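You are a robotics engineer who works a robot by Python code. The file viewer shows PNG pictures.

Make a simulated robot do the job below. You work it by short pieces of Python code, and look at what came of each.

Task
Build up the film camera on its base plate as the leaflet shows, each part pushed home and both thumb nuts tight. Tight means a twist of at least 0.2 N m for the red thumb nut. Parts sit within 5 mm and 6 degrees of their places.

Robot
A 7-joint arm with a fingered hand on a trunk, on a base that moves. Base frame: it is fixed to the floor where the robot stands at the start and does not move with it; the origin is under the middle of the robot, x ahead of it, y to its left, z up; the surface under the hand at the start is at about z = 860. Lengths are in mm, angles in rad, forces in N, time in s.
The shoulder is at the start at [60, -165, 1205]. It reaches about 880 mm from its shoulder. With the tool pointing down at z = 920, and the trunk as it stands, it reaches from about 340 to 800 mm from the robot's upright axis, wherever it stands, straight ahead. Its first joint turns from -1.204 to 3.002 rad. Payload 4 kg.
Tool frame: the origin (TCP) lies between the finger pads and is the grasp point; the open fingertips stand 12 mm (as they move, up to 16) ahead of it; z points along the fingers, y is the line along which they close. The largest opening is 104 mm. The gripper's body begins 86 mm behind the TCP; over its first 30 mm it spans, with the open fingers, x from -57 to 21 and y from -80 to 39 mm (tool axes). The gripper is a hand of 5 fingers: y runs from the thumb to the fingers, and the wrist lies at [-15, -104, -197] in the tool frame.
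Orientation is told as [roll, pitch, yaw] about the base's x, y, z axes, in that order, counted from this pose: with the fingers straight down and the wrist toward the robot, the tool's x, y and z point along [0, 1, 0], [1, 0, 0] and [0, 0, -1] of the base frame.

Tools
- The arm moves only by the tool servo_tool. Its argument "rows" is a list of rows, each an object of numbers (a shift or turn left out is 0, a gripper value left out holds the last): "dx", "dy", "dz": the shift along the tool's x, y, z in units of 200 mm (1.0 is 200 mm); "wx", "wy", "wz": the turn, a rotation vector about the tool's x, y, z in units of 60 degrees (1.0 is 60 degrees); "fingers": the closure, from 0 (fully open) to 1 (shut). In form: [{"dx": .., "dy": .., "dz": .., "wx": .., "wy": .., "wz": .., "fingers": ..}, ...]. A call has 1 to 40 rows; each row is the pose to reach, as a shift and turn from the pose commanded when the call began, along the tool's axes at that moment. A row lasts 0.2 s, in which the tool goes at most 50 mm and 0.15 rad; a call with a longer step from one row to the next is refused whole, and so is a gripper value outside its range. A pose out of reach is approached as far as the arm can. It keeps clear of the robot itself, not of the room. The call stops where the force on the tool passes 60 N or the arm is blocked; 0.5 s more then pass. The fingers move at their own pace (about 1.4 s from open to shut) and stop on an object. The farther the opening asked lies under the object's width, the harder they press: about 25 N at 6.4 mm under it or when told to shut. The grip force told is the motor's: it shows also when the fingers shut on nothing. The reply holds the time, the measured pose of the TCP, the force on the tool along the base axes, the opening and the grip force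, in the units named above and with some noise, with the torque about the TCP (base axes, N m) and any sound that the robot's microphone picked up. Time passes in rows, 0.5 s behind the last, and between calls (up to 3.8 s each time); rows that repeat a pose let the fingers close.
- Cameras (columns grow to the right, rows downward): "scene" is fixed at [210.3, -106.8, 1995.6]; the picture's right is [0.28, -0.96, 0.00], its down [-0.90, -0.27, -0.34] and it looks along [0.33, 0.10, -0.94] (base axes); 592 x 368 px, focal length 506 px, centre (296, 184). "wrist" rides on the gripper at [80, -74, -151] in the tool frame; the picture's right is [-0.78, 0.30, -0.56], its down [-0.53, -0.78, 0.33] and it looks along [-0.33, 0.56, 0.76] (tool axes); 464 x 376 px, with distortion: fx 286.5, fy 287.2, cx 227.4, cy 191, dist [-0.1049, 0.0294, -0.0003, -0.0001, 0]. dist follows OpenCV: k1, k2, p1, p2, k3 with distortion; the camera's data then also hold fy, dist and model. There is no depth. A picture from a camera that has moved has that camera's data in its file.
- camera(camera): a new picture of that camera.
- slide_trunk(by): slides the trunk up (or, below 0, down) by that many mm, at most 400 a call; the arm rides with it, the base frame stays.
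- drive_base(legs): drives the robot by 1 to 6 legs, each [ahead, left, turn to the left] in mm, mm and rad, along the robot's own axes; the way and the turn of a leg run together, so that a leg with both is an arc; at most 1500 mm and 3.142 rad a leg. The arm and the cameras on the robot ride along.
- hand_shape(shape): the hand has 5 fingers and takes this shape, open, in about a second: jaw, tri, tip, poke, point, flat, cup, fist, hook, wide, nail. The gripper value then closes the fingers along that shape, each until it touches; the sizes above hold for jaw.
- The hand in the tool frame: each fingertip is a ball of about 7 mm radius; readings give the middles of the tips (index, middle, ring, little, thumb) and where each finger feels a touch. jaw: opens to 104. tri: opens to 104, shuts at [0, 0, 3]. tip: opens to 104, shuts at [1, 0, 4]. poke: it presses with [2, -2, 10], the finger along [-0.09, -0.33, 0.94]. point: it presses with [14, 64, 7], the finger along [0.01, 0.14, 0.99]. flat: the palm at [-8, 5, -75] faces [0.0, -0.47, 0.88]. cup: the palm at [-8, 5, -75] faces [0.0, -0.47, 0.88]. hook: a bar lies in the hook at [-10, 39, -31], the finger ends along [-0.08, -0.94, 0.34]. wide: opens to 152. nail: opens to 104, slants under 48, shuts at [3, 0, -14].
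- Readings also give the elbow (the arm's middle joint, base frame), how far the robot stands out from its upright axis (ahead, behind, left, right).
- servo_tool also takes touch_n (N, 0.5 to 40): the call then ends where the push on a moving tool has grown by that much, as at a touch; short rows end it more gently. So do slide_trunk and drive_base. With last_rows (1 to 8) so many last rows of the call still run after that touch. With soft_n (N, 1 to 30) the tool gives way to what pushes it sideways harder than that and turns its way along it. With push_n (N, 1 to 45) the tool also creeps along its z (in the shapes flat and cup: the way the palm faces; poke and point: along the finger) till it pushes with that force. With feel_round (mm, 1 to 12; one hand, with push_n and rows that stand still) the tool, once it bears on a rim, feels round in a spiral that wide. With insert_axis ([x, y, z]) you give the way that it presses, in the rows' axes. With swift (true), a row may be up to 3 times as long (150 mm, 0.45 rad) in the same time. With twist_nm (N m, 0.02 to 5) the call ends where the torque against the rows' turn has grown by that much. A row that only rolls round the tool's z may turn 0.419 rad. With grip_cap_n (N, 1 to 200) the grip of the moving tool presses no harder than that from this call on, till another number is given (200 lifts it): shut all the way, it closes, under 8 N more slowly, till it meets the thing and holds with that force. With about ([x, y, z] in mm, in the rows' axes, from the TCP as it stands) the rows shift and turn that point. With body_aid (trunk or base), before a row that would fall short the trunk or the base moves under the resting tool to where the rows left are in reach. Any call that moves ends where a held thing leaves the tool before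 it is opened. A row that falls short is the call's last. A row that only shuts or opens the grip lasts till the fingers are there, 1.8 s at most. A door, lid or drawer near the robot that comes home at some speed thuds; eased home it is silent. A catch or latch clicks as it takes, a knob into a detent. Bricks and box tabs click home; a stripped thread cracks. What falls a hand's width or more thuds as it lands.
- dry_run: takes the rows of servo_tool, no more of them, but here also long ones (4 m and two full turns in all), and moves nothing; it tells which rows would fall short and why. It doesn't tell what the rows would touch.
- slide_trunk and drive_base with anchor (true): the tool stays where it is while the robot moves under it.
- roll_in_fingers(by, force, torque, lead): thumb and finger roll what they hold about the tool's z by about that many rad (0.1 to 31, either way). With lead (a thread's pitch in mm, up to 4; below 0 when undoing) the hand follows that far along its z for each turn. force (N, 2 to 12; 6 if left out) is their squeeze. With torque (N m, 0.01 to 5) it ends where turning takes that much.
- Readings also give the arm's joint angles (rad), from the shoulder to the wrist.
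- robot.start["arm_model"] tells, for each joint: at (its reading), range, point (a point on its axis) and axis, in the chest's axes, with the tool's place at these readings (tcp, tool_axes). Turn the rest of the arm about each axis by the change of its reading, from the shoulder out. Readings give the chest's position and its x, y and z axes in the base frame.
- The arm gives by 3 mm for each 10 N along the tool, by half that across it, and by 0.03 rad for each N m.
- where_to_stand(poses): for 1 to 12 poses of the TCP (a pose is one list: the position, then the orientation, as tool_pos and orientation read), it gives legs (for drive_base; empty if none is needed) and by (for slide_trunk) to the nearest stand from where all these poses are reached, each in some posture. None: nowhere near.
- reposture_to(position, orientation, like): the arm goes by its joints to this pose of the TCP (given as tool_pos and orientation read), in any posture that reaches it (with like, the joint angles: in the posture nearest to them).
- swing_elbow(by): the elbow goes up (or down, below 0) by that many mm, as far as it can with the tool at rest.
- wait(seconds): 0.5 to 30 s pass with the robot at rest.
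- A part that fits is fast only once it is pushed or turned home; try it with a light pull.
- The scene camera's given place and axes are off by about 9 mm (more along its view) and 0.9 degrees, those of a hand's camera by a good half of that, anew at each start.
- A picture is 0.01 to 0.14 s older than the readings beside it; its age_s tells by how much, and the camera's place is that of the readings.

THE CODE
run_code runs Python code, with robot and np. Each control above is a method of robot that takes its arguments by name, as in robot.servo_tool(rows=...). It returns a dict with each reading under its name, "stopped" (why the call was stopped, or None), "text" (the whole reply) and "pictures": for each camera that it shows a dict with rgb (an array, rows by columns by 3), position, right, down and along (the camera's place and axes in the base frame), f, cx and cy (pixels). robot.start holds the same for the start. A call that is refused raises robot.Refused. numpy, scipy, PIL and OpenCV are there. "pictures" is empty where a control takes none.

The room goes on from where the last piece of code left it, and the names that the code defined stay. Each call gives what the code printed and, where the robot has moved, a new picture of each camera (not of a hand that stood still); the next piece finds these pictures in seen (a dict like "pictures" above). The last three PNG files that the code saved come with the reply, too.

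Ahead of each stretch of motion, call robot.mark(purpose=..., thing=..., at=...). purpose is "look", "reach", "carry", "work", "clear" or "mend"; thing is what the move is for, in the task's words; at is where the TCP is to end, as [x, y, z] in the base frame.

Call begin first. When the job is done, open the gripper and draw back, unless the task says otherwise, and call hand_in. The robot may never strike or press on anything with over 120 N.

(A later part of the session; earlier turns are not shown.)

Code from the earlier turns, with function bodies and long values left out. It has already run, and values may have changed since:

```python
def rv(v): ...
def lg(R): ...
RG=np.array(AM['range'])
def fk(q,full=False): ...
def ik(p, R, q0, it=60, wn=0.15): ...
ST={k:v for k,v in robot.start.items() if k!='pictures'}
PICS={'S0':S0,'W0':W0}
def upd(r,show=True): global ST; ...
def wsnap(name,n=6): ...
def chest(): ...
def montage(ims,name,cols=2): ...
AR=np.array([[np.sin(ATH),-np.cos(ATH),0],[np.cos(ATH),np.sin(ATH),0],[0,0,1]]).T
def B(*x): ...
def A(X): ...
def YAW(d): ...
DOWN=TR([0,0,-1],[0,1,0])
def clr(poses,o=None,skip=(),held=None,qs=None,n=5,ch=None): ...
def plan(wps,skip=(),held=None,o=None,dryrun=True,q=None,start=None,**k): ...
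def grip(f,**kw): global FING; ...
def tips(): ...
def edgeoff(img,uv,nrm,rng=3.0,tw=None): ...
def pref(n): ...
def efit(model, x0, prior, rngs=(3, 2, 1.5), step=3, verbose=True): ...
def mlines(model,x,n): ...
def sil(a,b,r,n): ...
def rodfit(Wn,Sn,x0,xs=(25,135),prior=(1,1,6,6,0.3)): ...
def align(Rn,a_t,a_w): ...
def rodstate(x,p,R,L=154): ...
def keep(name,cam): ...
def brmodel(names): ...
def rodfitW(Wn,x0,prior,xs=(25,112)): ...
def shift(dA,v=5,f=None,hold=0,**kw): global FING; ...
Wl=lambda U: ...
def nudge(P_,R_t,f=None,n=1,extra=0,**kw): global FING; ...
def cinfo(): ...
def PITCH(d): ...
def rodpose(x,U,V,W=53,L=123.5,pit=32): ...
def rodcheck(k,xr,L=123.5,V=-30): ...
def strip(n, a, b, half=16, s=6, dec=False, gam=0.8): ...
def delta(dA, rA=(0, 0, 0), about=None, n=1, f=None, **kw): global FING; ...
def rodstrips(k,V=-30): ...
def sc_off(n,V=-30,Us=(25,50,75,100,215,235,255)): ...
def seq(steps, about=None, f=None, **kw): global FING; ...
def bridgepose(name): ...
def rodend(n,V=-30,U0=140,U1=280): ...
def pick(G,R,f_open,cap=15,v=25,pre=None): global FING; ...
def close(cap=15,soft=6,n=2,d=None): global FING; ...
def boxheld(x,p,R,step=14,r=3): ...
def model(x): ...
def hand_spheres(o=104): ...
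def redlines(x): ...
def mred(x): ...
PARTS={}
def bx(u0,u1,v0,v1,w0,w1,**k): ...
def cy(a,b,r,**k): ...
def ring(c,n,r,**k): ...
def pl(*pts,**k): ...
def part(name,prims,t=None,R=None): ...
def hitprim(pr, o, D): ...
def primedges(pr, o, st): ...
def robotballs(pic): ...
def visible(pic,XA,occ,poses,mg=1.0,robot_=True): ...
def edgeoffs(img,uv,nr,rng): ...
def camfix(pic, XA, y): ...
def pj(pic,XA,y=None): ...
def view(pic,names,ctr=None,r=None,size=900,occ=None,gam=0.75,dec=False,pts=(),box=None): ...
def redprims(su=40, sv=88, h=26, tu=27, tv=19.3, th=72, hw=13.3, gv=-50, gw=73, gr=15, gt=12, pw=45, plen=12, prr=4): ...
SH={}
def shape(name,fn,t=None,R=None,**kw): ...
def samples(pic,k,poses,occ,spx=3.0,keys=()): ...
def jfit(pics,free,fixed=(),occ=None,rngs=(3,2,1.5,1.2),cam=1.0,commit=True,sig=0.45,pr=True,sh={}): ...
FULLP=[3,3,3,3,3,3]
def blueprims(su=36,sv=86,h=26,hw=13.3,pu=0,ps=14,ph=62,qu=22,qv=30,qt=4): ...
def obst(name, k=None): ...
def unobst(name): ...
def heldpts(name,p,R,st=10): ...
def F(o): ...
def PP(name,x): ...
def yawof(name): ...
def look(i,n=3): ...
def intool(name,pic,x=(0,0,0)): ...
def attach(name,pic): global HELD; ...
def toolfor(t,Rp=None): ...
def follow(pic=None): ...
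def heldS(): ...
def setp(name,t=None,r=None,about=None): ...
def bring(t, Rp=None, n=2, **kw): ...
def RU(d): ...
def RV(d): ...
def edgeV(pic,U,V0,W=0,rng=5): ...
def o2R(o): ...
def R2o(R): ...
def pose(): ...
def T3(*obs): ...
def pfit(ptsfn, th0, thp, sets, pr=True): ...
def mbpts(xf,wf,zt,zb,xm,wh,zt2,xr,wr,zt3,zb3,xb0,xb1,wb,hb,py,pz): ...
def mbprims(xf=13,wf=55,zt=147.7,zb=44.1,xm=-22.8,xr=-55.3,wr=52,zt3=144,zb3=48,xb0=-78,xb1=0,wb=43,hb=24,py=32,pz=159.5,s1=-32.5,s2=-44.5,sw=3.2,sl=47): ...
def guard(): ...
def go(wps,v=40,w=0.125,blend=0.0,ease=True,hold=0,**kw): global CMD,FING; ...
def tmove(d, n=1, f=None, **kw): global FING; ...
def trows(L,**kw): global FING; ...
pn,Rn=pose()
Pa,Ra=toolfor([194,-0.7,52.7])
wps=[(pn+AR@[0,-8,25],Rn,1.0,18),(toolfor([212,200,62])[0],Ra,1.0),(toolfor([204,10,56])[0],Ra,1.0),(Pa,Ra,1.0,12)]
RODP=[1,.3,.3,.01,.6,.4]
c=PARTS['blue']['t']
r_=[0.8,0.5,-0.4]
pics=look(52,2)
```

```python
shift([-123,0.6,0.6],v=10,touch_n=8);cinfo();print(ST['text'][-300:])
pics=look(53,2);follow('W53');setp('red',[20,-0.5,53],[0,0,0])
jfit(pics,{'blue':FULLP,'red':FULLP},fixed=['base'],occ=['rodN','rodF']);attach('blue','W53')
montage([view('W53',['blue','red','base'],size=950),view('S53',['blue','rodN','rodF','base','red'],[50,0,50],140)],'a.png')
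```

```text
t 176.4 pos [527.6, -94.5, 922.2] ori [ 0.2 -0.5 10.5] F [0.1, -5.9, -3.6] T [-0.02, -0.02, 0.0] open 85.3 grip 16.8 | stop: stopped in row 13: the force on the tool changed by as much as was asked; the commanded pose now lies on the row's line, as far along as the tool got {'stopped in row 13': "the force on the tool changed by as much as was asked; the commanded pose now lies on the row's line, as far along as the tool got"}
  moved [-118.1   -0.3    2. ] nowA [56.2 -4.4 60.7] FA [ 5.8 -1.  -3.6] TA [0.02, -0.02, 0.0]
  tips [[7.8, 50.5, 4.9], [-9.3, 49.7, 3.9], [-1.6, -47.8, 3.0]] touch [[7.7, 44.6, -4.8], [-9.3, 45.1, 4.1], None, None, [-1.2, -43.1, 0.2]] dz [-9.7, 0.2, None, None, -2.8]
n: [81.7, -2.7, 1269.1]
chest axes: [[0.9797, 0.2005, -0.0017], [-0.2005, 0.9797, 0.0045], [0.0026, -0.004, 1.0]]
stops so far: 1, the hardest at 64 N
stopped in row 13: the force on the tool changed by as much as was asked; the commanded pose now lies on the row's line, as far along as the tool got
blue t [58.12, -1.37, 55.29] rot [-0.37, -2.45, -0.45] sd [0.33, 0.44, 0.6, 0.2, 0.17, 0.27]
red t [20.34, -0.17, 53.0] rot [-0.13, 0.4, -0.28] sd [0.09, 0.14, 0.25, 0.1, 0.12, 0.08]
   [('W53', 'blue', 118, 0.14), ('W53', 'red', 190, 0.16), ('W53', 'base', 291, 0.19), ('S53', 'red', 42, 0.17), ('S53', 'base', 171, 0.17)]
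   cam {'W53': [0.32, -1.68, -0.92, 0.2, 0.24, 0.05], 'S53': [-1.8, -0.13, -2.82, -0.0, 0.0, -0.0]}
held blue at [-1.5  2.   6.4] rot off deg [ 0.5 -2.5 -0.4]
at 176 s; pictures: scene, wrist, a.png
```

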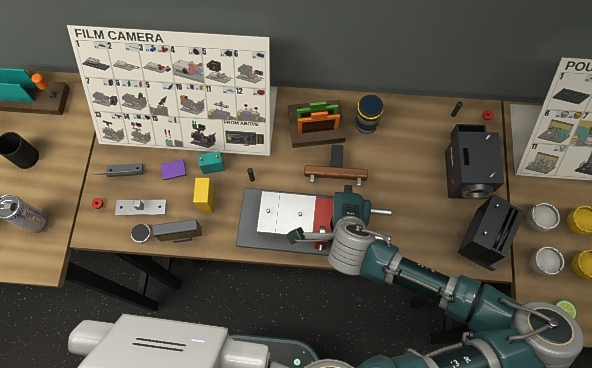

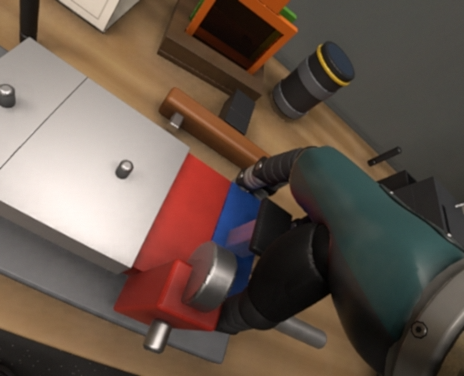

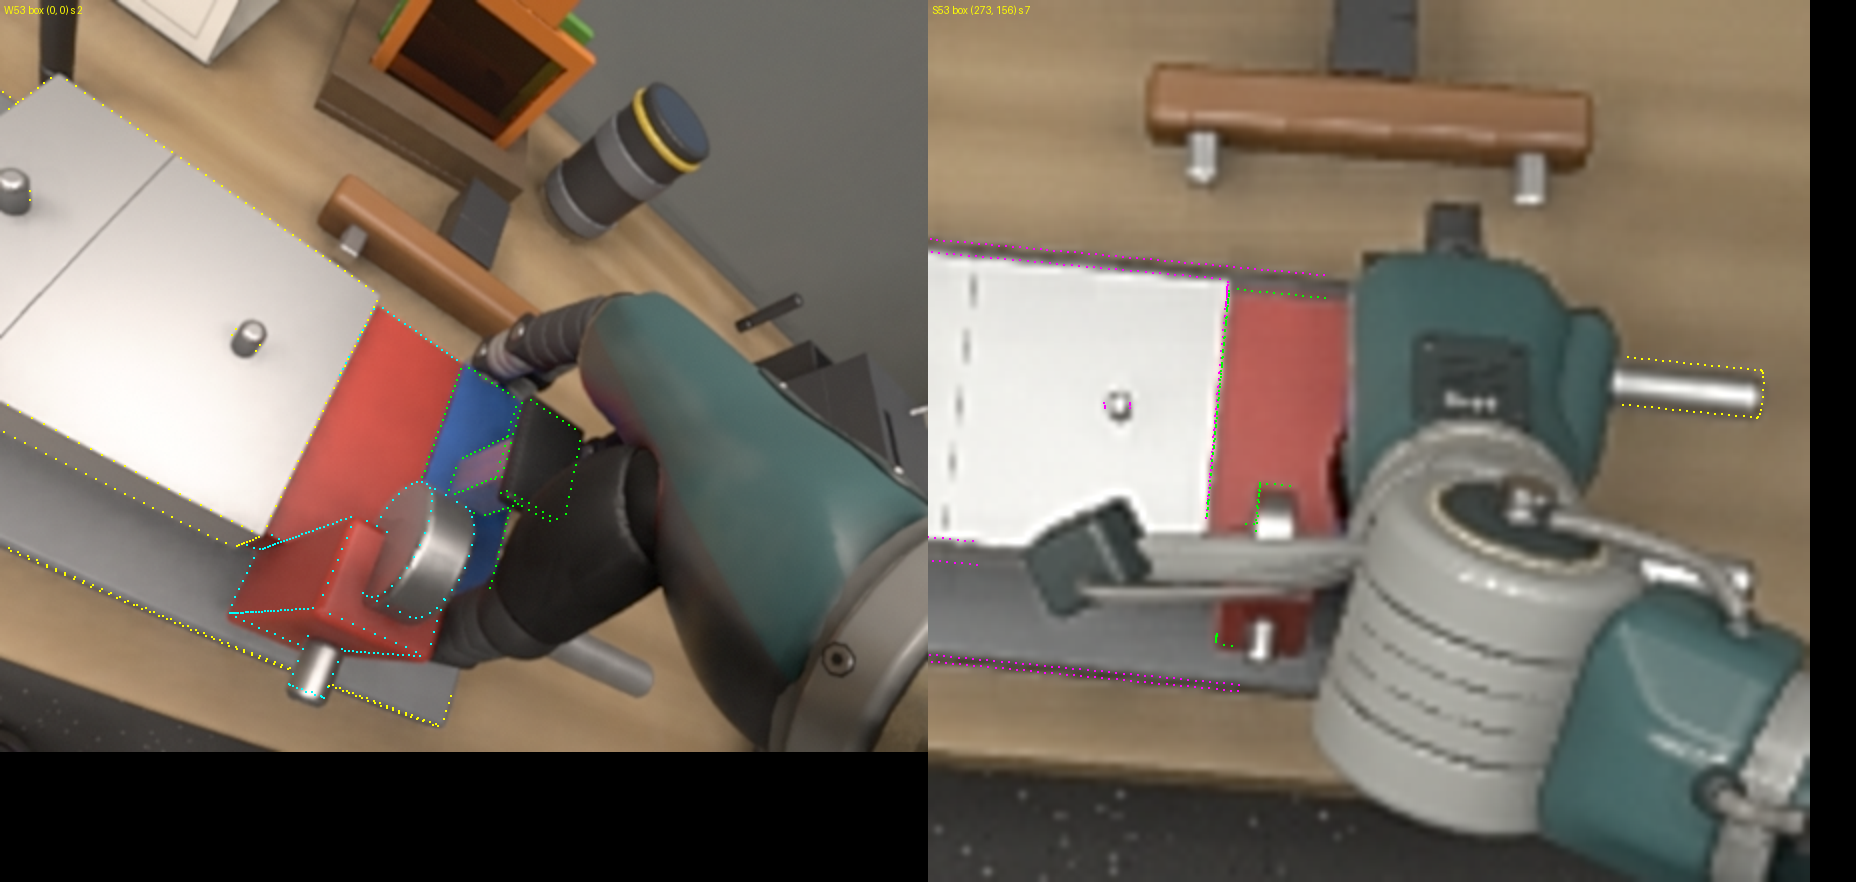

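```python
setp('blue',[58,0,53],[0,0,0]);setp('red',[20,0,53],[0,0,0]);obst('red');obst('blue');HELD=None
def whosees(X,r=10):
    out=[]
    for n in PICS:
        if n[0]=='W':
            Xs=np.array(X,float)+np.array([[0,0,0],[r,0,0],[-r,0,0],[0,r,0],[0,-r,0]]);v=visible(n,Xs,[],{})
            if v.sum()>=4: out.append((n,int(np.linalg.norm(A(PICS[n]['position'])-X))))
    return sorted(out,key=lambda t:t[1])
ws=whosees([-390,-61,10],20);print(ws)
montage([view(n,[],[-390,-55,10],60,size=600) for n in ['S53']+[w[0] for w in ws[:5]]],'a.png',3)
```

```text
[('W34', 224), ('W5', 514), ('W46', 562)]
at 176 s; pictures: a.png
```

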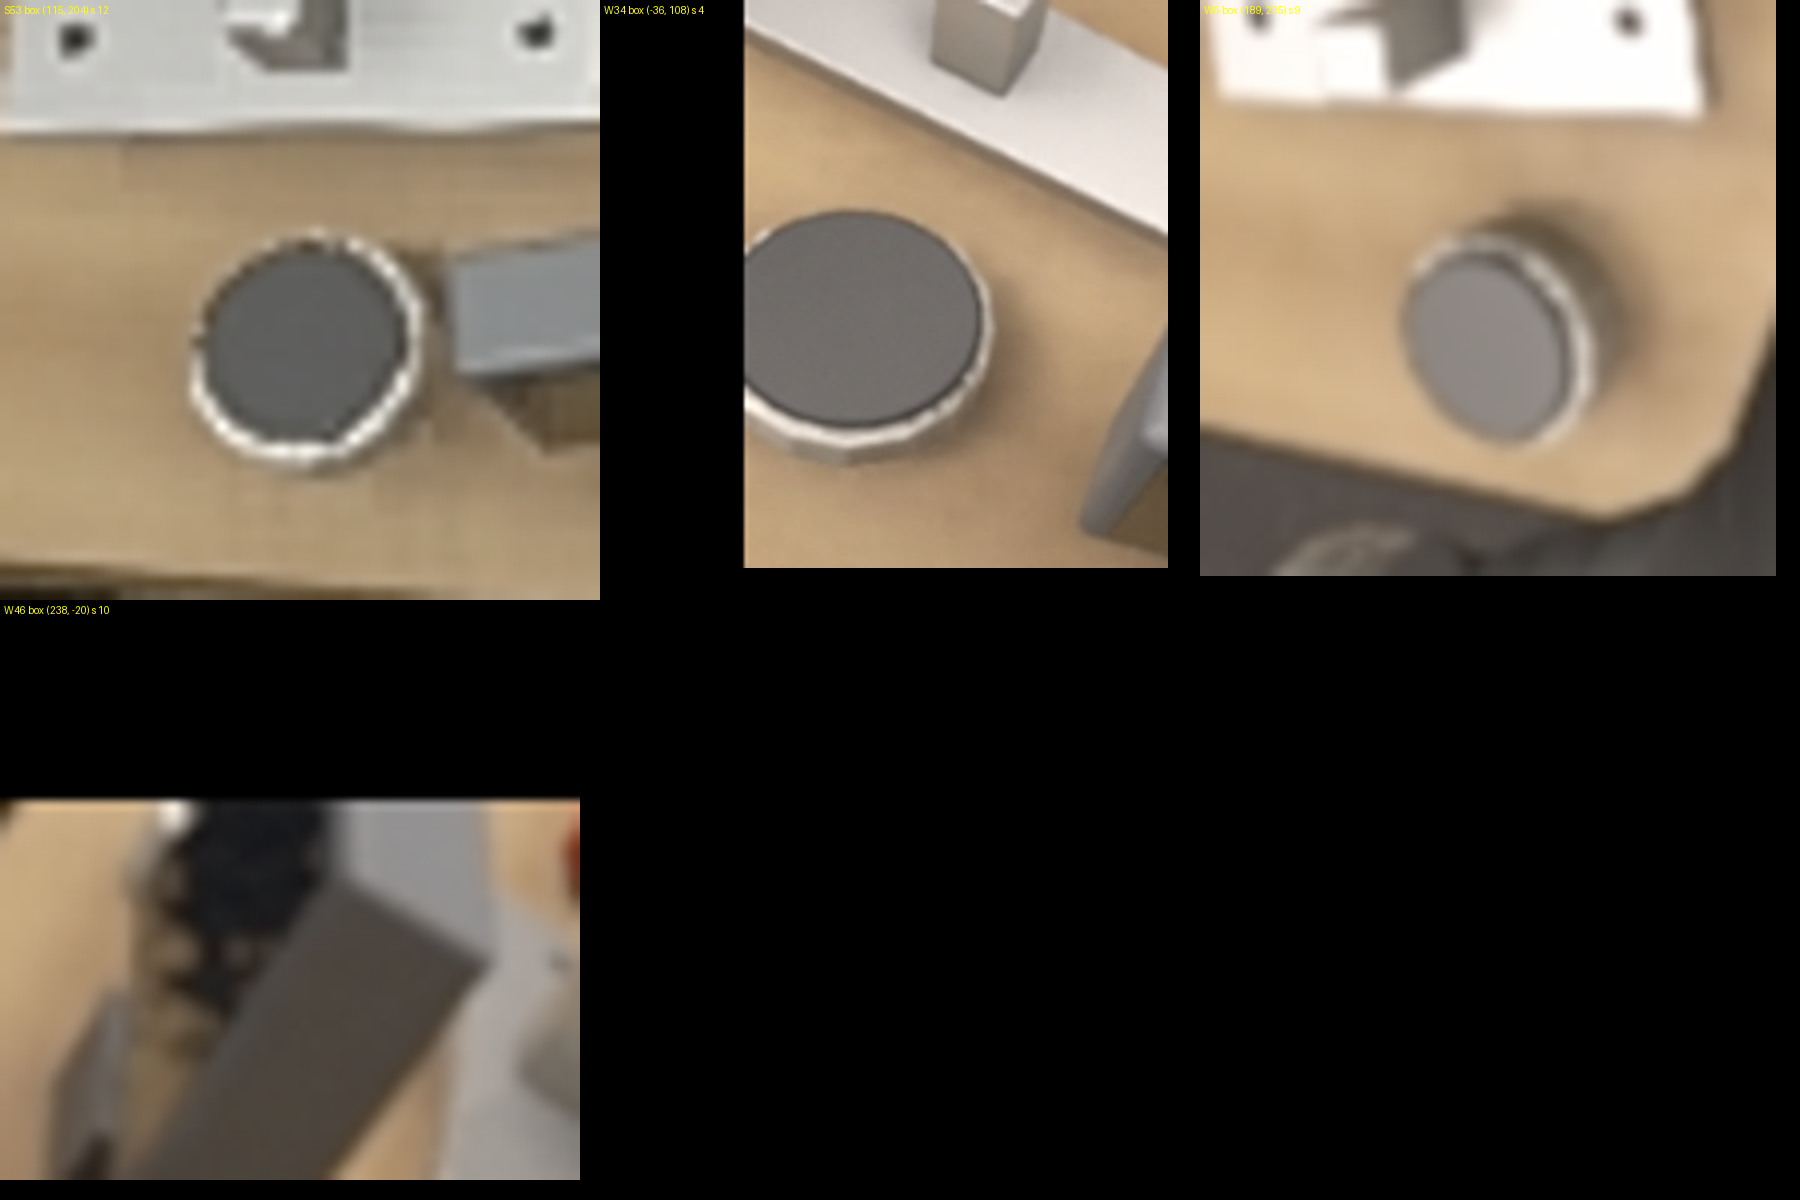

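```python
def knobprims(r=22,h=14,r2=19.5,h2=17): return [cy([0,0,0],[0,0,h],r),cy([0,0,h],[0,0,h2],r2,ends='b')]
shape('knob',knobprims,[-390.5,-61,0],0)
jfit(['S53','W34','W5'],{'knob':[5,5,.01,.01,.01,.01]},sh={'knob':dict(r=2,h=3,r2=2,h2=3)},rngs=(4,3,2,1.5,1.2))
montage([view(n,['knob'],[-390,-55,10],45,size=650) for n in ['S53','W34','W5']],'a.png',3)
def tryq(p,R,q0=None,ch=None,n=12):
    c,Rc=ch or chest();q=np.array(ST['joint angles'] if q0 is None else q0);p0,R_=pose() if q0 is None else (lambda f:(c+Rc@f[0],Rc@f[1]))(fk(q));d=lg(R@R_.T)
    for k in range(1,n+1): q,e1,e2=ik(Rc.T@(p0+(p-p0)*k/n-c),Rc.T@rv(d*k/n)@R_,q,it=15,wn=0.05)
    return q,e1+300*e2,np.minimum(q-RG[:,0],RG[:,1]-q).min(),A(c+Rc@fk(q,True)[2][3])
print(np.round(RG,2).tolist())
for yw in(45,70,90,110,135):
    q,e,m,el=tryq(B(-390,-61,11),YAW(yw)@DOWN);print('pick',yw,np.round(q,2).tolist(),'%.1f %.2f'%(e,m),el)
    for rho in(0,30,60,90):
        q2,e,m,el=tryq(B(20,-78,88),RV(-rho)@RU(90)@YAW(90)@DOWN,q);print('    place',rho,np.round(q2,2).tolist(),'%.1f %.2f'%(e,m),el)
```

```text
knob t [-390.31, -62.64, -0.0] rot [0.0, -0.0, -0.0] sd [0.89, 0.85, 0.01, 0.01, 0.01, 0.01]
  shape knob {'r': (21.1, 0.1), 'h': (12.1, 0.6), 'r2': (19.6, 0.1), 'h2': (12.4, 0.6)}
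   [('S53', 'knob', 46, 0.35), ('W34', 'knob', 84, 0.2), ('W5', 'knob', 55, 0.38)]
   cam {'S53': [0.69, 0.15, -0.15, 0.0, -0.0, -0.0], 'W34': [-0.16, 0.15, -0.23, 0.06, 0.01, 0.0], 'W5': [-0.04, -0.23, 0.25, -0.16, 0.1, 0.06]}
[[-1.15, 2.97], [-0.4, 2.57], [-2.57, 2.57], [0.03, 2.51], [-2.86, 2.86], [-2.01, 2.01], [-3.0, 3.0]]
pick 45 [0.96, -0.02, -1.64, 1.71, 0.41, -1.24, 1.04] 0.0 0.39 [ 12.8 -85.7 210.7]
    place 0 [0.99, 1.23, -2.38, 2.23, -1.69, -1.15, 0.79] 0.0 0.19 [ 355.8 -263.6  324.8]
    place 30 [1.17, 1.26, -2.49, 2.41, -1.25, -0.99, 0.07] 0.0 0.08 [ 359.4 -260.4  345.3]
    place 60 [1.23, 1.09, -2.52, 2.49, -0.74, -1.27, -0.62] 25.3 0.02 [ 335.4 -208.5  335.2]
    place 90 [1.29, 0.71, -2.55, 2.49, -0.32, -1.81, -0.92] 31.4 0.02 [ 251.9 -111.9  316.4]
pick 70 [1.07, 0.04, -1.68, 1.66, 0.72, -0.94, 0.57] 0.0 0.44 [ 32.1 -66.5 239.3]
    place 0 [0.76, 1.29, -2.1, 2.23, -1.74, -1.05, 0.81] 0.0 0.28 [ 361.7 -292.3  318.1]
    place 30 [1.08, 1.29, -2.38, 2.41, -1.25, -0.95, 0.06] 0.0 0.11 [ 362.5 -273.   341.6]
    place 60 [1.23, 1.09, -2.51, 2.49, -0.74, -1.27, -0.62] 25.3 0.02 [ 335.6 -209.   335. ]
    place 90 [1.29, 0.71, -2.55, 2.49, -0.32, -1.8, -0.92] 31.2 0.02 [ 252.4 -112.4  316.2]
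pick 90 [1.17, 0.03, -1.74, 1.57, 1.13, -0.76, 0.06] 0.0 0.43 [ 29.2 -51.5 269.5]
    place 0 [0.59, 1.31, -1.91, 2.23, -1.77, -1.0, 0.82] 0.0 0.28 [ 363.7 -308.2  314. ]
    place 30 [0.94, 1.32, -2.22, 2.41, -1.26, -0.91, 0.04] 0.0 0.11 [ 365.4 -288.2  337. ]
    place 60 [1.23, 1.09, -2.51, 2.49, -0.74, -1.27, -0.62] 25.3 0.02 [ 336.  -209.8  334.8]
    place 90 [1.29, 0.71, -2.55, 2.49, -0.32, -1.8, -0.92] 31.1 0.02 [ 252.7 -112.7  316. ]
pick 110 [1.2, -0.01, -1.74, 1.42, 1.56, -0.79, -0.58] 0.0 0.39 [ 13.3 -48.  280.3]
    place 0 [0.43, 1.32, -1.73, 2.23, -1.79, -0.96, 0.83] 0.0 0.28 [ 364.6 -321.1  310.5]
    place 30 [0.83, 1.34, -2.11, 2.41, -1.26, -0.88, 0.02] 0.0 0.11 [ 366.8 -297.6  334.1]
    place 60 [1.23, 1.1, -2.51, 2.49, -0.74, -1.27, -0.63] 25.3 0.02 [ 336.4 -210.7  334.4]
    place 90 [1.29, 0.72, -2.55, 2.49, -0.32, -1.8, -0.92] 31.1 0.02 [ 253.  -113.1  315.8]
pick 135 [1.18, -0.12, -1.68, 1.19, 1.83, -1.07, -1.19] 0.0 0.28 [-23.3 -55.1 275.9]
    place 0 [0.14, 1.32, -1.41, 2.23, -1.84, -0.88, 0.85] 0.0 0.28 [ 364.8 -343.7  304. ]
    place 30 [0.67, 1.36, -1.93, 2.41, -1.26, -0.84, 0.01] 0.0 0.11 [ 368.2 -310.1  330.1]
    place 60 [1.15, 1.14, -2.42, 2.49, -0.74, -1.23, -0.67] 25.6 0.02 [ 342.3 -225.8  328.9]
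    place 90 [1.28, 0.72, -2.55, 2.49, -0.32, -1.8, -0.92] 31.0 0.02 [ 253.4 -113.5  315.5]
at 176 s; pictures: a.png
```

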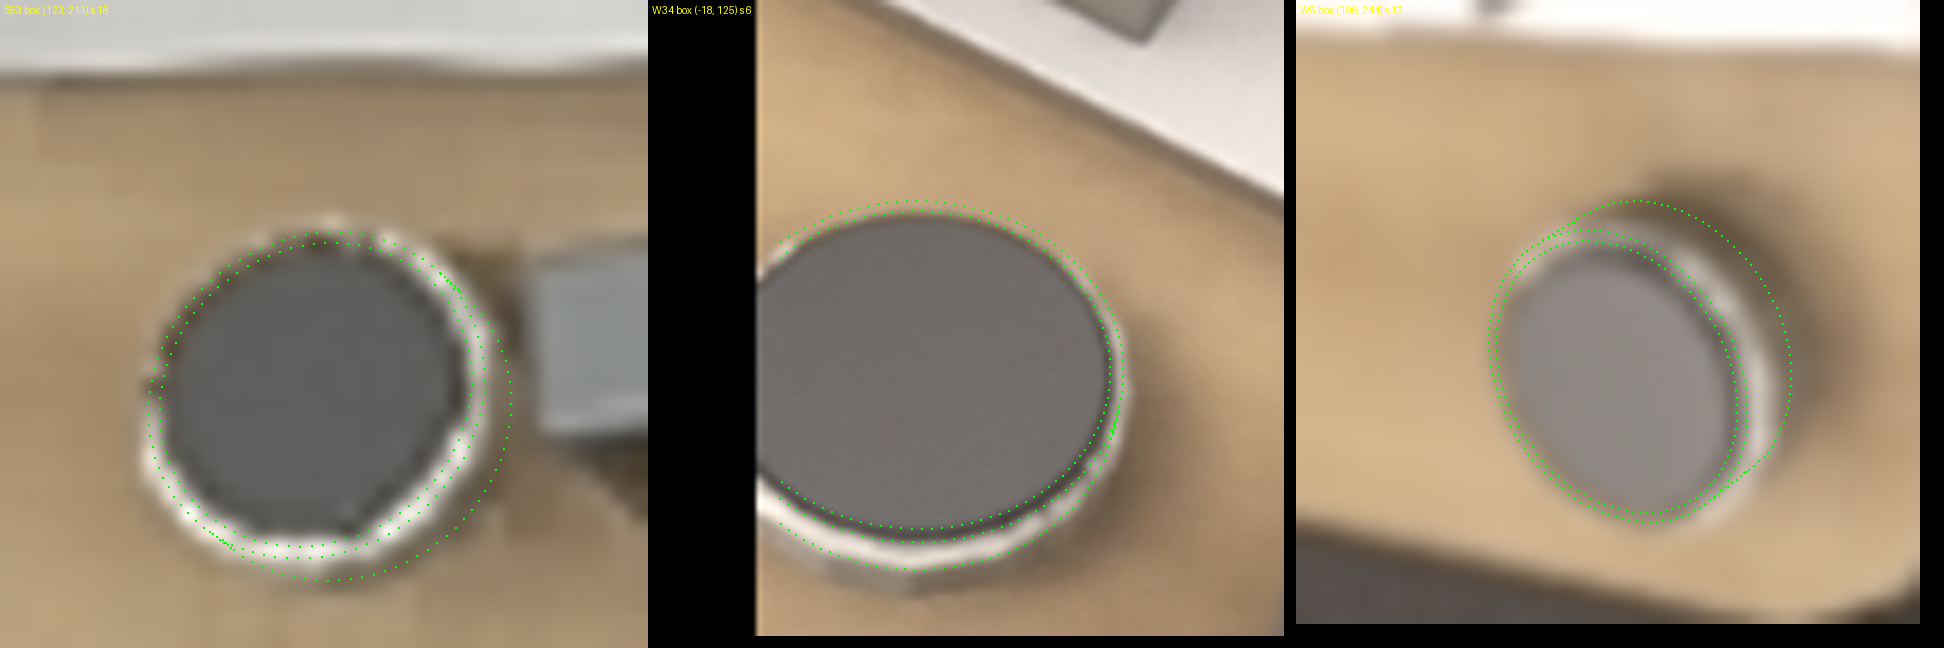

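```python
SH['knob'][1].update(r=22,h=15,r2=19.5,h2=18);PARTS['knob']['prims']=knobprims(**SH['knob'][1]);setp('knob',[-390,-63.5,0]);obst('knob')
pn,Rn=pose();an=A(pn);Rg=YAW(75)@DOWN;g=PP('knob',[0,0,13.5])
w1=[(B(an+[3,0,30]),Rn,F(101),25),(B(an+[0,0,85]),Rn,F(101)),(B(-250,-50,150),YAW(50)@DOWN,F(70),48),(B(g+[0,0,75]),Rg,F(62)),(B(g+[0,0,32]),Rg,F(62),25)]
FING=F(101);ps,qs=plan(w1);FING=1.0
clr(ps[3:]+[(B(g),Rg,F(62))],qs=qs[3:]+qs[-1:],n=8)
```

```text
rows 17 err 0.0 q [1.14, 0.05, -1.66, 1.71, 0.85, -0.94, 0.48] margin [1.71, 0.45, 0.91, 0.05, 1.96, 0.62, 1.62] elbowA [ 34.  -54.1 263.4]
clear: [('blue#0', 1, 'row0', 's5'), ('blue#2', 5, 'row0', 's11'), ('red#0', 5, 'row0', 's0'), ('red#2', 7, 'row3', 's17'), ('rodF', 8, 'row0', 's5')]
every row is in reach

clear: [('table', 2, 'row14', 's0'), ('knob#0', 4, 'row14', 's5'), ('red#2', 7, 'row0', 's17'), ('knob#1', 7, 'row14', 's5'), ('topplate', 17, 'row14', 's5'), ('monitor', 21, 'row9', 's17'), ('red#1', 22, 'row0', 's17'), ('post', 23, 'row14', 's12')]
at 176 s; pictures: scene, wrist
```

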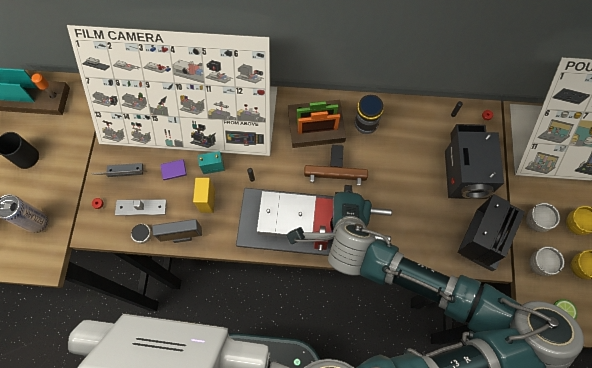

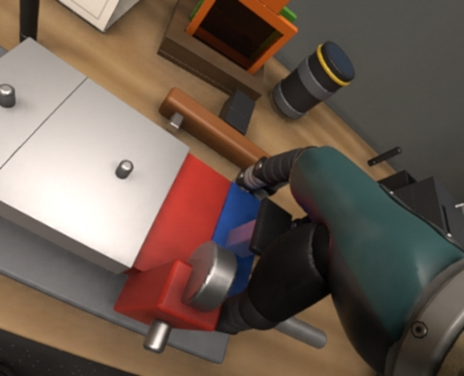

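```python
def release(o,thing,at=None,**kw):
    robot.mark(purpose='clear',thing=thing,at=(pose()[0] if at is None else at).round().tolist());return grip(F(o),**kw)
w1=[(B(an+[3,0,30]),Rn,F(103),25),(B(an+[0,12,75]),Rn,F(103)),(B(an+[-40,35,105]),Rn,F(95)),(B(-250,-40,155),YAW(50)@DOWN,F(70),48),(B(g+[0,0,75]),Rg,F(62)),(B(g+[0,0,30]),Rg,F(62),25)]
release(103,'blue lens support',w1[1][0])
plan(w1,dryrun=False)
robot.mark(purpose='reach',thing='focus knob',at=B(g).round().tolist())
go(w1)
pics=look(54)
jfit(pics+['W34','W5'],{'knob':[5,5,.01,.01,.01,.01]},sh={'knob':dict(r=1,h=2,r2=1,h2=2)},rngs=(4,3,2,1.5,1.2));print(intool('knob','W54')[0],ST['fingertips'])
montage([view('W54',['knob'],[-390,-62,10],50,size=900),view('W54',[],size=930),view('S54',['red','blue','base','rodN','rodF'],[30,0,50],160),view('W34',['knob'],[-390,-62,10],45)],'a.png')
```

```text
t 178.4 pos [527.2, -94.5, 922.7] ori [ 0.3 -0.3 10.5] F [1.0, -0.6, 0.2] T [0.01, 0.0, 0.01] open 100.7 grip 0.0 | stop: None 
  tips [[9.0, 57.5, 2.7], [-9.2, 58.7, 3.9], [-24.9, -6.9, -55.7], [-36.1, -7.9, -61.8], [-0.4, -58.7, 2.1]]
rows 19 err 0.0 q [1.15, 0.05, -1.66, 1.71, 0.85, -0.94, 0.49] margin [1.68, 0.45, 0.9, 0.12, 1.96, 0.59, 1.63] elbowA [ 33.9 -54.1 263.5]
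clear: [('blue#0', 2, 'row0', 's5'), ('blue#2', 5, 'row0', 's11'), ('red#0', 5, 'row0', 's0'), ('rodF', 9, 'row0', 's5'), ('blue#1', 10, 'row0', 's11')]
t 183.3 pos [380.8, 332.1, 908.6] ori [-0.2 -0.3 86.3] F [-1.0, 1.0, -0.4] T [0.02, 0.0, 0.01] open 64.7 grip 0.1 | stop: None 
  atA [-390.9  -63.9   45.9] errA [-0.9 -0.4  2.4] [0.2 0.3 0.2] FA [-1.2 -0.8 -0.4] q [1.155, 0.049, -1.672, 1.724, 0.838, -0.93, 0.506]
knob t [-388.9, -64.35, -0.0] rot [0.0, 0.0, -0.0] sd [0.73, 0.74, 0.01, 0.01, 0.01, 0.01]
  shape knob {'r': (21.5, 0.1), 'h': (14.1, 0.3), 'r2': (19.9, 0.1), 'h2': (17.5, 0.3)}
   [('W54', 'knob', 119, 0.22), ('S54', 'knob', 2, 0.31), ('W34', 'knob', 97, 0.15), ('W5', 'knob', 57, 0.27)]
   cam {'W54': [-0.15, -0.16, 0.01, 0.02, 0.11, 0.03], 'S54': [0.01, -0.08, -0.02, -0.0, -0.0, 0.0], 'W34': [-0.09, -0.07, -0.39, -0.05, 0.01, 0.01], 'W5': [0.27, 0.23, -0.11, 0.09, -0.12, -0.0]}
[ 0.3 -1.7 45.8] [[8.2, 37.9, 3.9], [-8.8, 38.7, 4.6], [-24.6, -7.3, -54.9], [-36.1, -7.9, -61.8], [0.5, -40.8, 3.0]]
at 183 s; pictures: scene, wrist, a.png
```

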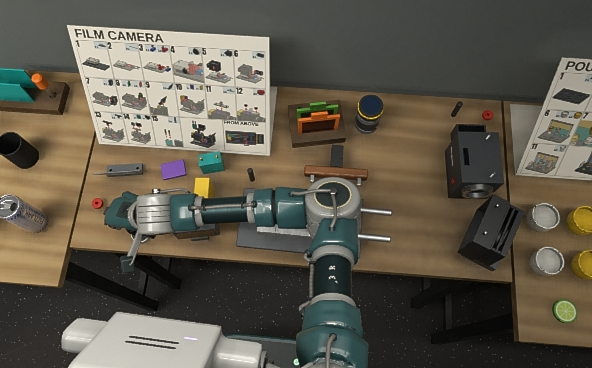

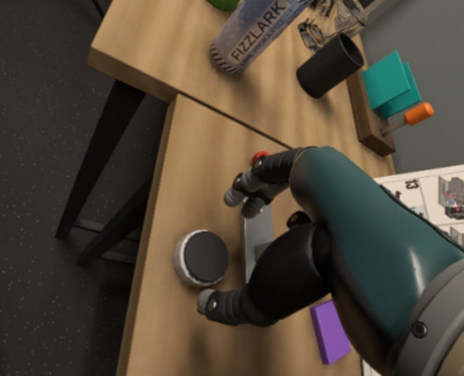

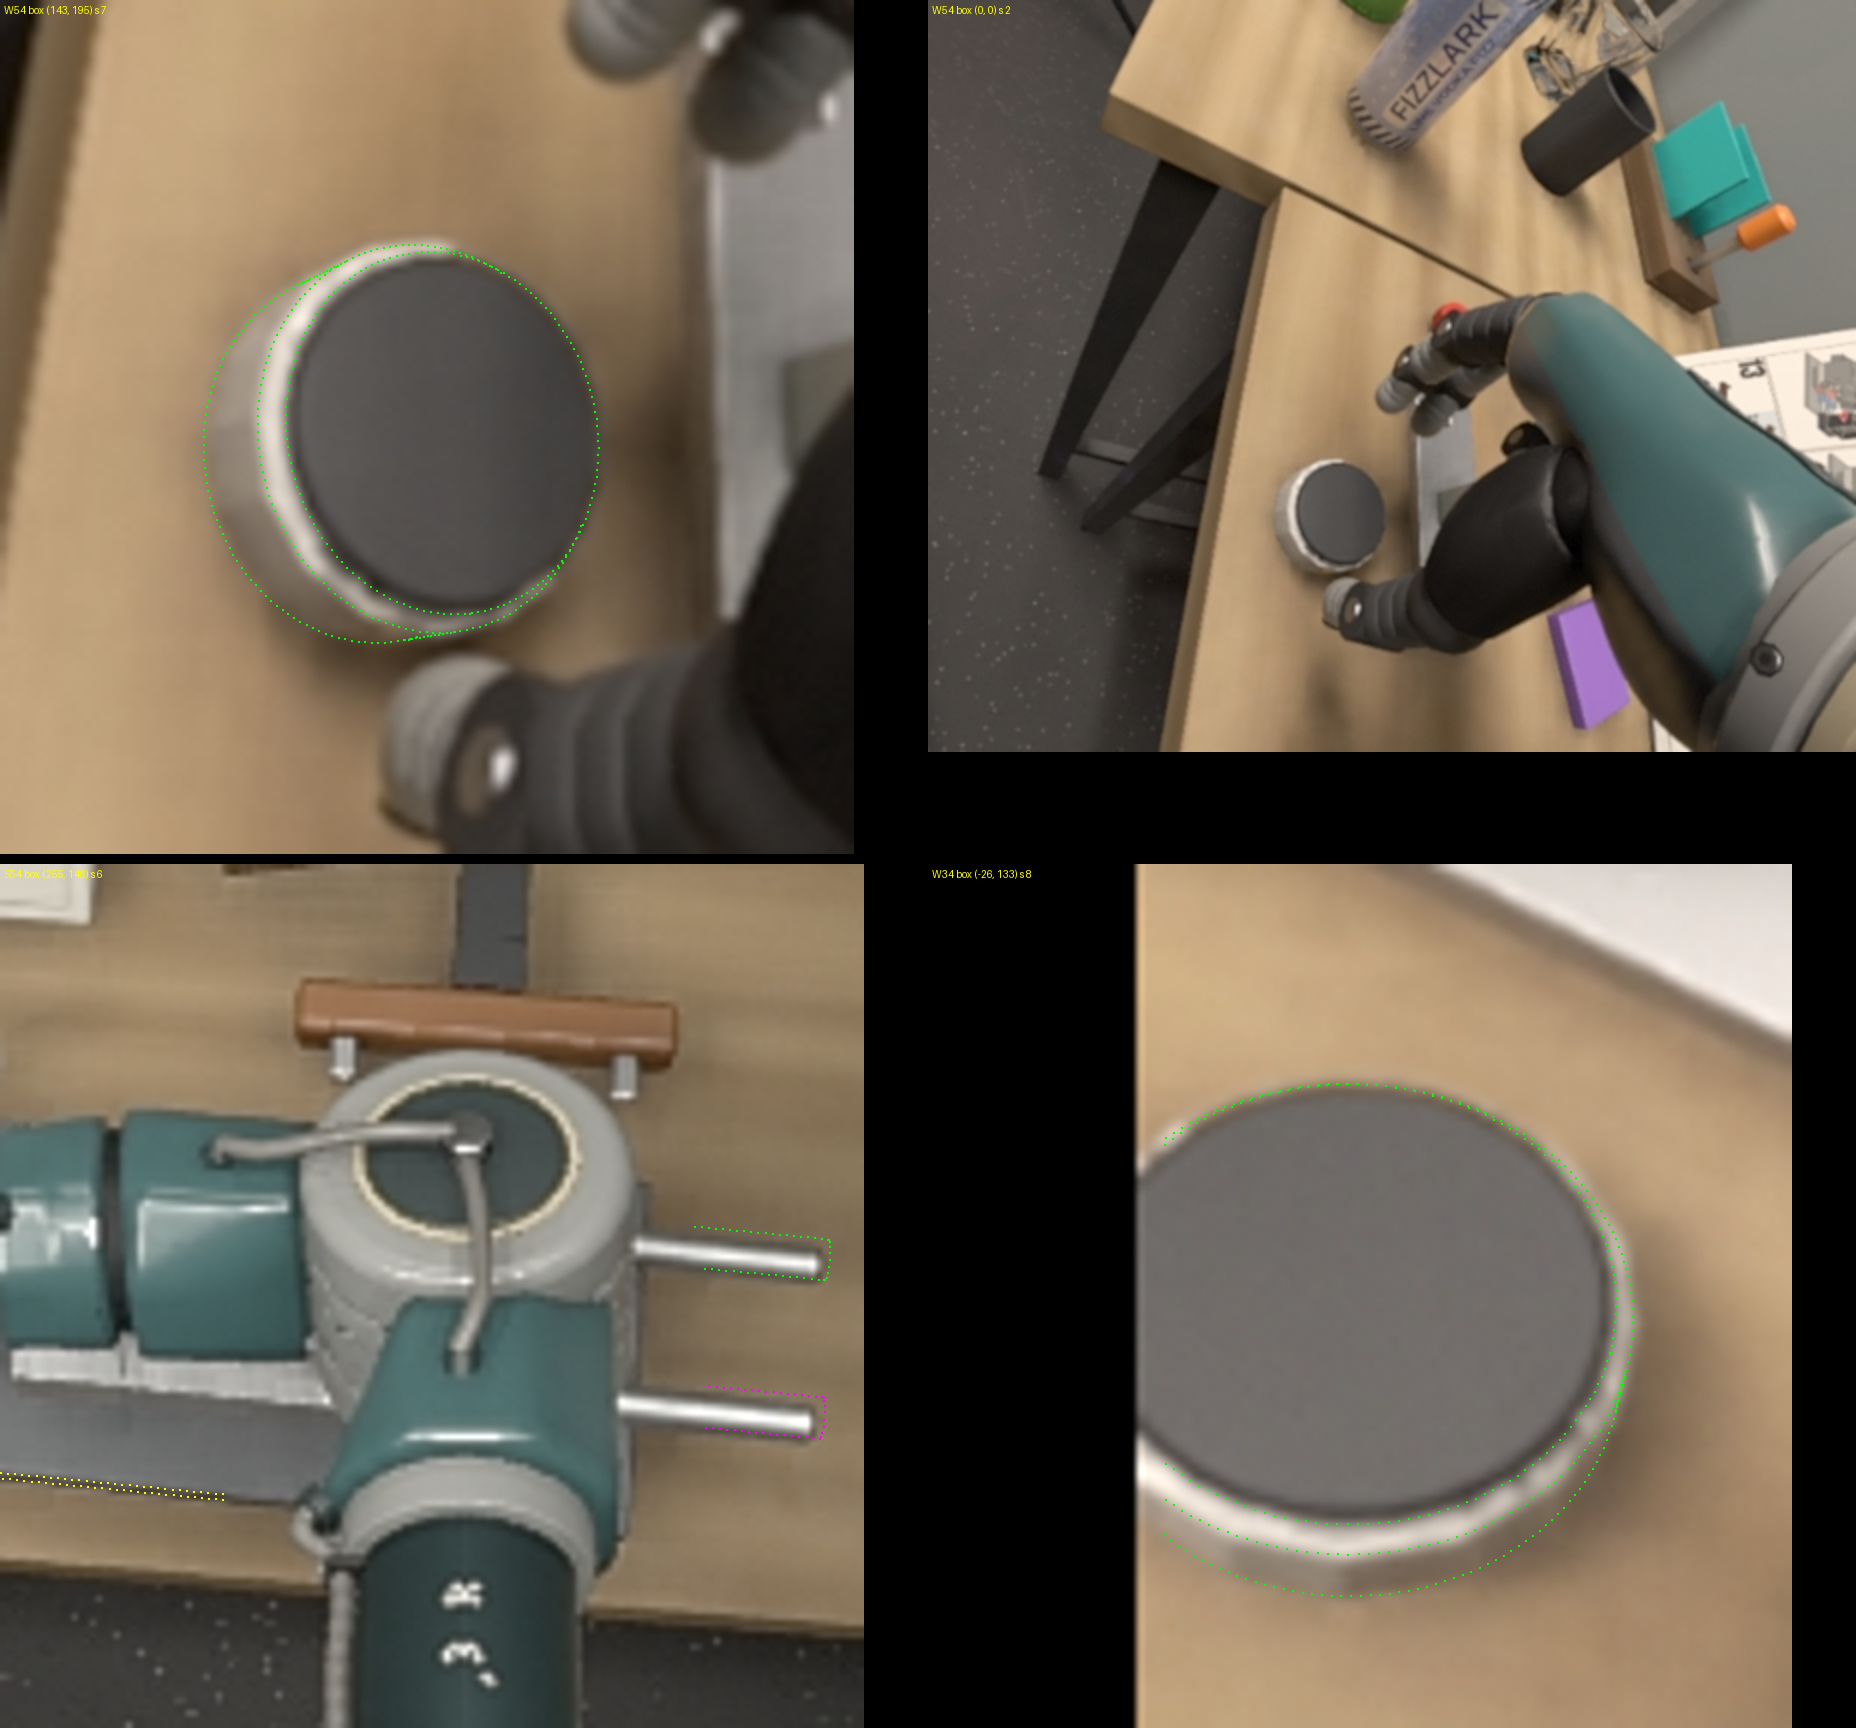

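```python
r=trows([(0.4,-0.8,z) for z in(7,15,23,29,33)],touch_n=3);print(ST.get('touch'),A(pose()[0]))
wsnap('W55',2);jfit(['W55'],{'knob':[3,3,.01,.01,.01,.01]});c=intool('knob','W55')[0];print(c,ST['fingertips'])
```

```text
t 185.0 pos [379.6, 331.8, 875.5] ori [-0.2 -0.3 86.3] F [0.6, 0.4, 0.6] T [-0.01, 0.0, 0.01] open 64.7 grip 0.2 | stop: None 
None [-390.9  -64.8   13. ]
knob t [-389.76, -64.3, -0.0] rot [0.0, 0.0, -0.0] sd [0.97, 0.93, 0.01, 0.01, 0.01, 0.01]
   [('W55', 'knob', 131, 0.26)]
   cam {'W55': [-0.06, 0.0, 0.41, 0.14, 0.08, 0.01]}
[-0.8 -0.7 12.5] [[8.2, 37.9, 3.9], [-8.8, 38.7, 4.6], [-24.6, -7.3, -54.9], [-36.1, -7.9, -61.8], [-0.1, -39.0, 2.1]]
at 185 s; pictures: scene, wrist
```

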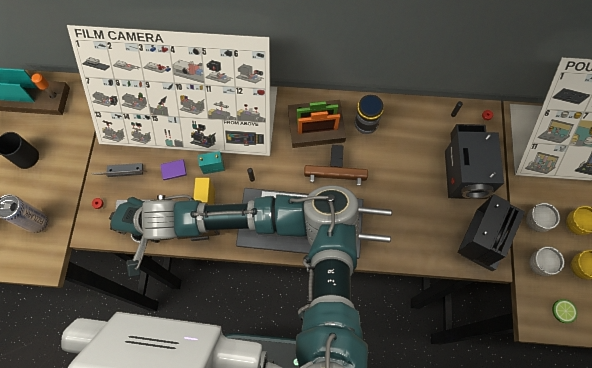

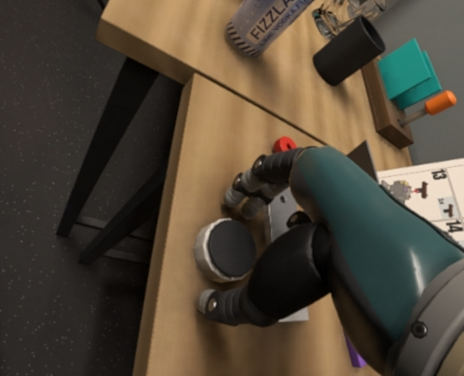

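```python
close(soft=6,d=[-0.5,0,0])
wsnap('W56',2);jfit(['W56'],{'knob':[3,3,.01,.01,.01,.01]});attach('knob','W56');unobst('knob')
def toolR(t,Rtool): return B(t)-Rtool@HELD[1],Rtool
pn,Rn=pose();an=A(pn);Rp=RU(90)@YAW(90)@DOWN
PIN=PP('red',[0,-44-20.4,48.5-13]);print(PIN)
Pa,Ra=toolR(PIN+[0,-23,0],Rp)
wk=[(B(an+[0,0,30]),Rn,1.0,20),(B(an+[10,-15,105]),Rn,1.0),(B(-190,-70,135),RU(30)@YAW(85)@DOWN,1.0),(B(-30,-108,105),RU(80)@YAW(90)@DOWN,1.0),(Pa+AR@[0,-8,0],Ra,1.0,25),(Pa,Ra,1.0,10)]
ps,qs=plan(wk,held=heldS(),o=44,skip=('table',))
```

```text
t 187.0 pos [379.7, 331.4, 875.1] ori [-0.2 -0.3 86.3] F [-0.6, -0.4, 0.4] T [-0.03, 0.03, 0.0] open 36.7 grip 4.4 | stop: None 
  tips [[7.8, 22.4, 3.4], [-8.5, 22.6, 4.7], [-0.3, -29.0, 3.1]] touch [[6.3, 17.4, 4.0], [-6.4, 18.1, 4.1], None, None, [0.4, -23.5, 3.3]] dz [0.6, -0.6, None, None, 0.2]
knob t [-389.45, -63.57, -0.0] rot [0.0, 0.0, -0.0] sd [0.98, 0.93, 0.01, 0.01, 0.01, 0.01]
   [('W56', 'knob', 85, 0.24)]
   cam {'W56': [0.02, 0.05, -0.37, -0.09, 0.03, -0.01]}
held knob at [-0.8 -0.8 13.4] rot off deg [  0.4   0.3 -14.9]
[ 20.  -64.4  88.5]
rows 20 err 109.3 q [0.56, 1.32, -1.96, 2.24, -1.82, -1.05, 0.81] margin [1.68, 0.46, 0.55, 0.02, 1.04, 0.89, 2.2] elbowA [ 360.5 -312.5  318.4]
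clear: [('red#3', 18, 'row19', 's40'), ('red#1', 22, 'row19', 's39'), ('topplate', 23, 'row0', 's5'), ('red#2', 28, 'row19', 's39'), ('post', 29, 'row0', 's12')]
would fall short: row 10, 11, 12, 13, 14, 15, 16, 17, 18, 19, 20 (row 10: joint 4 at its end (1 is at the shoulder); short by 12.0 mm and 0.052 rad; another posture of the arm reaches the last pose; with body_aid the robot looks for a place from which the rows are in reach)
at 187 s; pictures: scene, wrist
```

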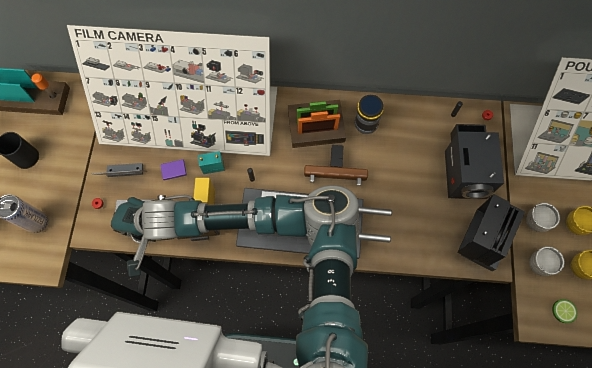

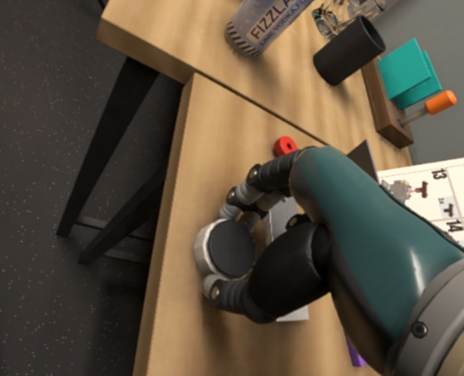

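```python
def planfrom(wps,dz=0,dB=(0,0,0),**k):
    # plan as if the trunk had been slid by dz and the base shifted by dB (A frame), the arm riding along
    d=AR@np.array(dB,float)+[0,0,dz];p,R=pose();old=ST['chest position'];ST['chest position']=(np.array(old)+d).tolist()
    try: return plan(wps,start=(p+d,R),**k)
    finally: ST['chest position']=old
wk=[(B(-200,-72,122),RU(25)@YAW(85)@DOWN,1.0),(B(-30,-110,98),RU(80)@YAW(90)@DOWN,1.0),(Pa+AR@[0,-8,0],Ra,1.0,25),(Pa,Ra,1.0,10)]
ps,qs=planfrom(wk,dz=112,held=heldS(),o=44,skip=('table',));print(np.round(qs[::2],2));print(ST['text'].split('trunk travel')[1][:40])
```

```text
rows 17 err 0.0 q [0.36, 1.08, -1.83, 1.85, -1.9, -1.15, 0.94] margin [1.51, 0.5, 0.68, 0.21, 0.97, 0.85, 2.06] elbowA [ 325.8 -302.5  351.6]
clear: [('red#3', 18, 'row16', 's40'), ('red#1', 22, 'row16', 's39'), ('monitor', 24, 'row5', 's30'), ('red#2', 28, 'row16', 's39'), ('bridge', 42, 'row16', 's30')]
[[ 1.1  0.1 -1.7  1.7  0.8 -0.9  0.5]
 [ 1.1  0.3 -1.8  2.   0.5 -0.9  0.5]
 [ 1.1  0.6 -1.8  2.2  0.3 -0.9  0.4]
 [ 0.9  0.7 -1.9  2.3 -0.1 -0.9  0.4]
 [ 0.7  0.9 -1.9  2.3 -0.6 -0.9  0.4]
 [ 0.6  1.  -1.9  2.2 -1.1 -0.9  0.5]
 [ 0.4  1.1 -1.9  2.1 -1.6 -1.   0.7]
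 [ 0.4  1.1 -1.9  1.9 -1.9 -1.1  0.9]
 [ 0.4  1.1 -1.8  1.9 -1.9 -1.1  0.9]]
 left (down, up): [-763.0, 147.0]
robot
at 187 s; pictures: none, as the robot has not moved
```

```python
robot.mark(purpose='carry',thing='focus knob',at=Pa.round().tolist())
trows([(0,0,-3),(0,0,-10)],grip_cap_n=14);cinfo()
upd(robot.slide_trunk(by=105));cinfo()
ps,qs=plan(wk,held=heldS(),o=44,skip=('table',))
```

```text
t 187.9 pos [379.0, 330.7, 885.4] ori [-0.1 -0.3 86.3] F [0.1, 1.3, -1.0] T [0.01, 0.0, 0.01] open 34.3 grip 9.8 | stop: None 
  tips [[7.9, 21.6, 3.7], [-8.5, 22.6, 4.7], [-0.3, -29.0, 3.1]] touch [[7.8, 17.1, 4.0], [-7.5, 17.7, 4.7], None, None, [-1.4, -23.8, 3.5]] dz [0.3, 0.0, None, None, 0.4]
t 189.7 pos [380.7, 331.4, 990.7] ori [-0.1 -0.3 86.3] F [-0.7, -0.7, -0.3] T [-0.03, 0.01, -0.01] open 34.5 grip 9.8 | stop: None 
  tips [[8.7, 21.3, 3.2], [-8.5, 22.6, 4.7], [-0.3, -29.0, 3.1]] touch [[6.2, 16.7, 4.3], [-7.3, 18.3, 4.5], None, None, [-1.1, -24.4, 2.5]] dz [1.1, -0.2, None, None, -0.6]
rows 17 err 0.0 q [0.39, 1.1, -1.86, 1.89, -1.88, -1.15, 0.92] margin [1.54, 0.5, 0.66, 0.18, 0.98, 0.85, 2.08] elbowA [ 329.9 -300.2  348.2]
clear: [('red#3', 18, 'row16', 's40'), ('red#1', 22, 'row16', 's39'), ('monitor', 24, 'row5', 's30'), ('red#2', 28, 'row16', 's39'), ('bridge', 42, 'row16', 's30')]
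every row is in reach
at 190 s; pictures: scene, wrist
```

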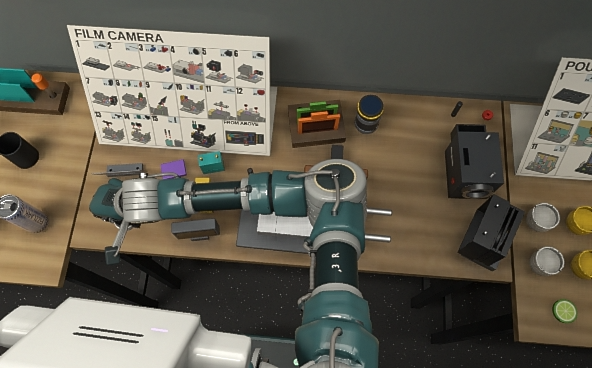

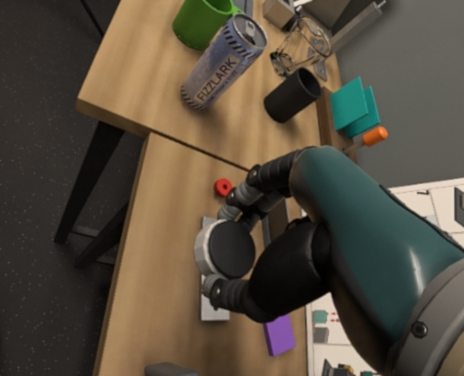

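```python
go(wk);cinfo()
pics=look(57);follow('W57')
jfit(pics,{'knob':[2,2,2,3,.01,3]},fixed=['red','base','blue'],occ=['rodN','rodF'],rngs=(4,3,2,1.5,1.2));attach('knob','W57');print(PP('knob',[0,0,0]),PARTS['knob']['R'][:,2])
montage([view('W57',['knob','red','blue','base'],size=930,occ=['rodN','rodF']),view('S57',['knob','red','blue','base'],[20,-60,80],90),view('W57',['knob','red','blue','base'],[20,-80,88],55,size=930),view('W57',[],[20,-80,88],55,size=930,dec=True)],'a.png')
```

```text
t 193.6 pos [422.7, -78.1, 949.7] ori [-89.8   0.  101.4] F [-0.3, 0.2, -0.9] T [0.02, -0.01, 0.03] open 32.8 grip 9.9 | stop: None 
  atA [  19.3 -102.1   88.7] errA [ 0.1 -1.3  1. ] [-0.2  0.1  0.3] FA [-0.3 -0.3 -0.9] q [0.576, 1.051, -2.107, 1.885, -1.799, -1.241, 0.881]
  tips [[8.7, 21.4, 4.0], [-10.2, 22.0, 3.5], [-0.3, -29.0, 3.1]] touch [[6.9, 16.0, 3.3], [-8.5, 18.4, 4.3], None, None, [-2.0, -24.5, 2.7]] dz [-0.7, 0.8, None, None, -0.4]
knob t [23.24, -86.3, 90.64] rot [87.77, -12.61, 10.25] sd [0.22, 0.26, 0.18, 0.39, 0.01, 0.51]
   [('W57', 'knob', 87, 0.2), ('W57', 'red', 158, 0.21), ('W57', 'base', 271, 0.49), ('W57', 'blue', 193, 0.27), ('S57', 'knob', 30, 0.29), ('S57', 'red', 115, 0.22), ('S57', 'base', 223, 0.18), ('S57', 'blue', 66, 0.28)]
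   cam {'W57': [-1.58, -2.59, -1.02, 0.37, 0.33, 0.36], 'S57': [-1.57, -0.69, -1.71, -0.0, 0.0, -0.0]}
held knob at [-0.8 -2.2 12. ] rot off deg [  1.5   1.2 -14.5]
[ 23.2 -86.3  90.6] [-0. -1.  0.]
at 194 s; pictures: scene, wrist, a.png
```

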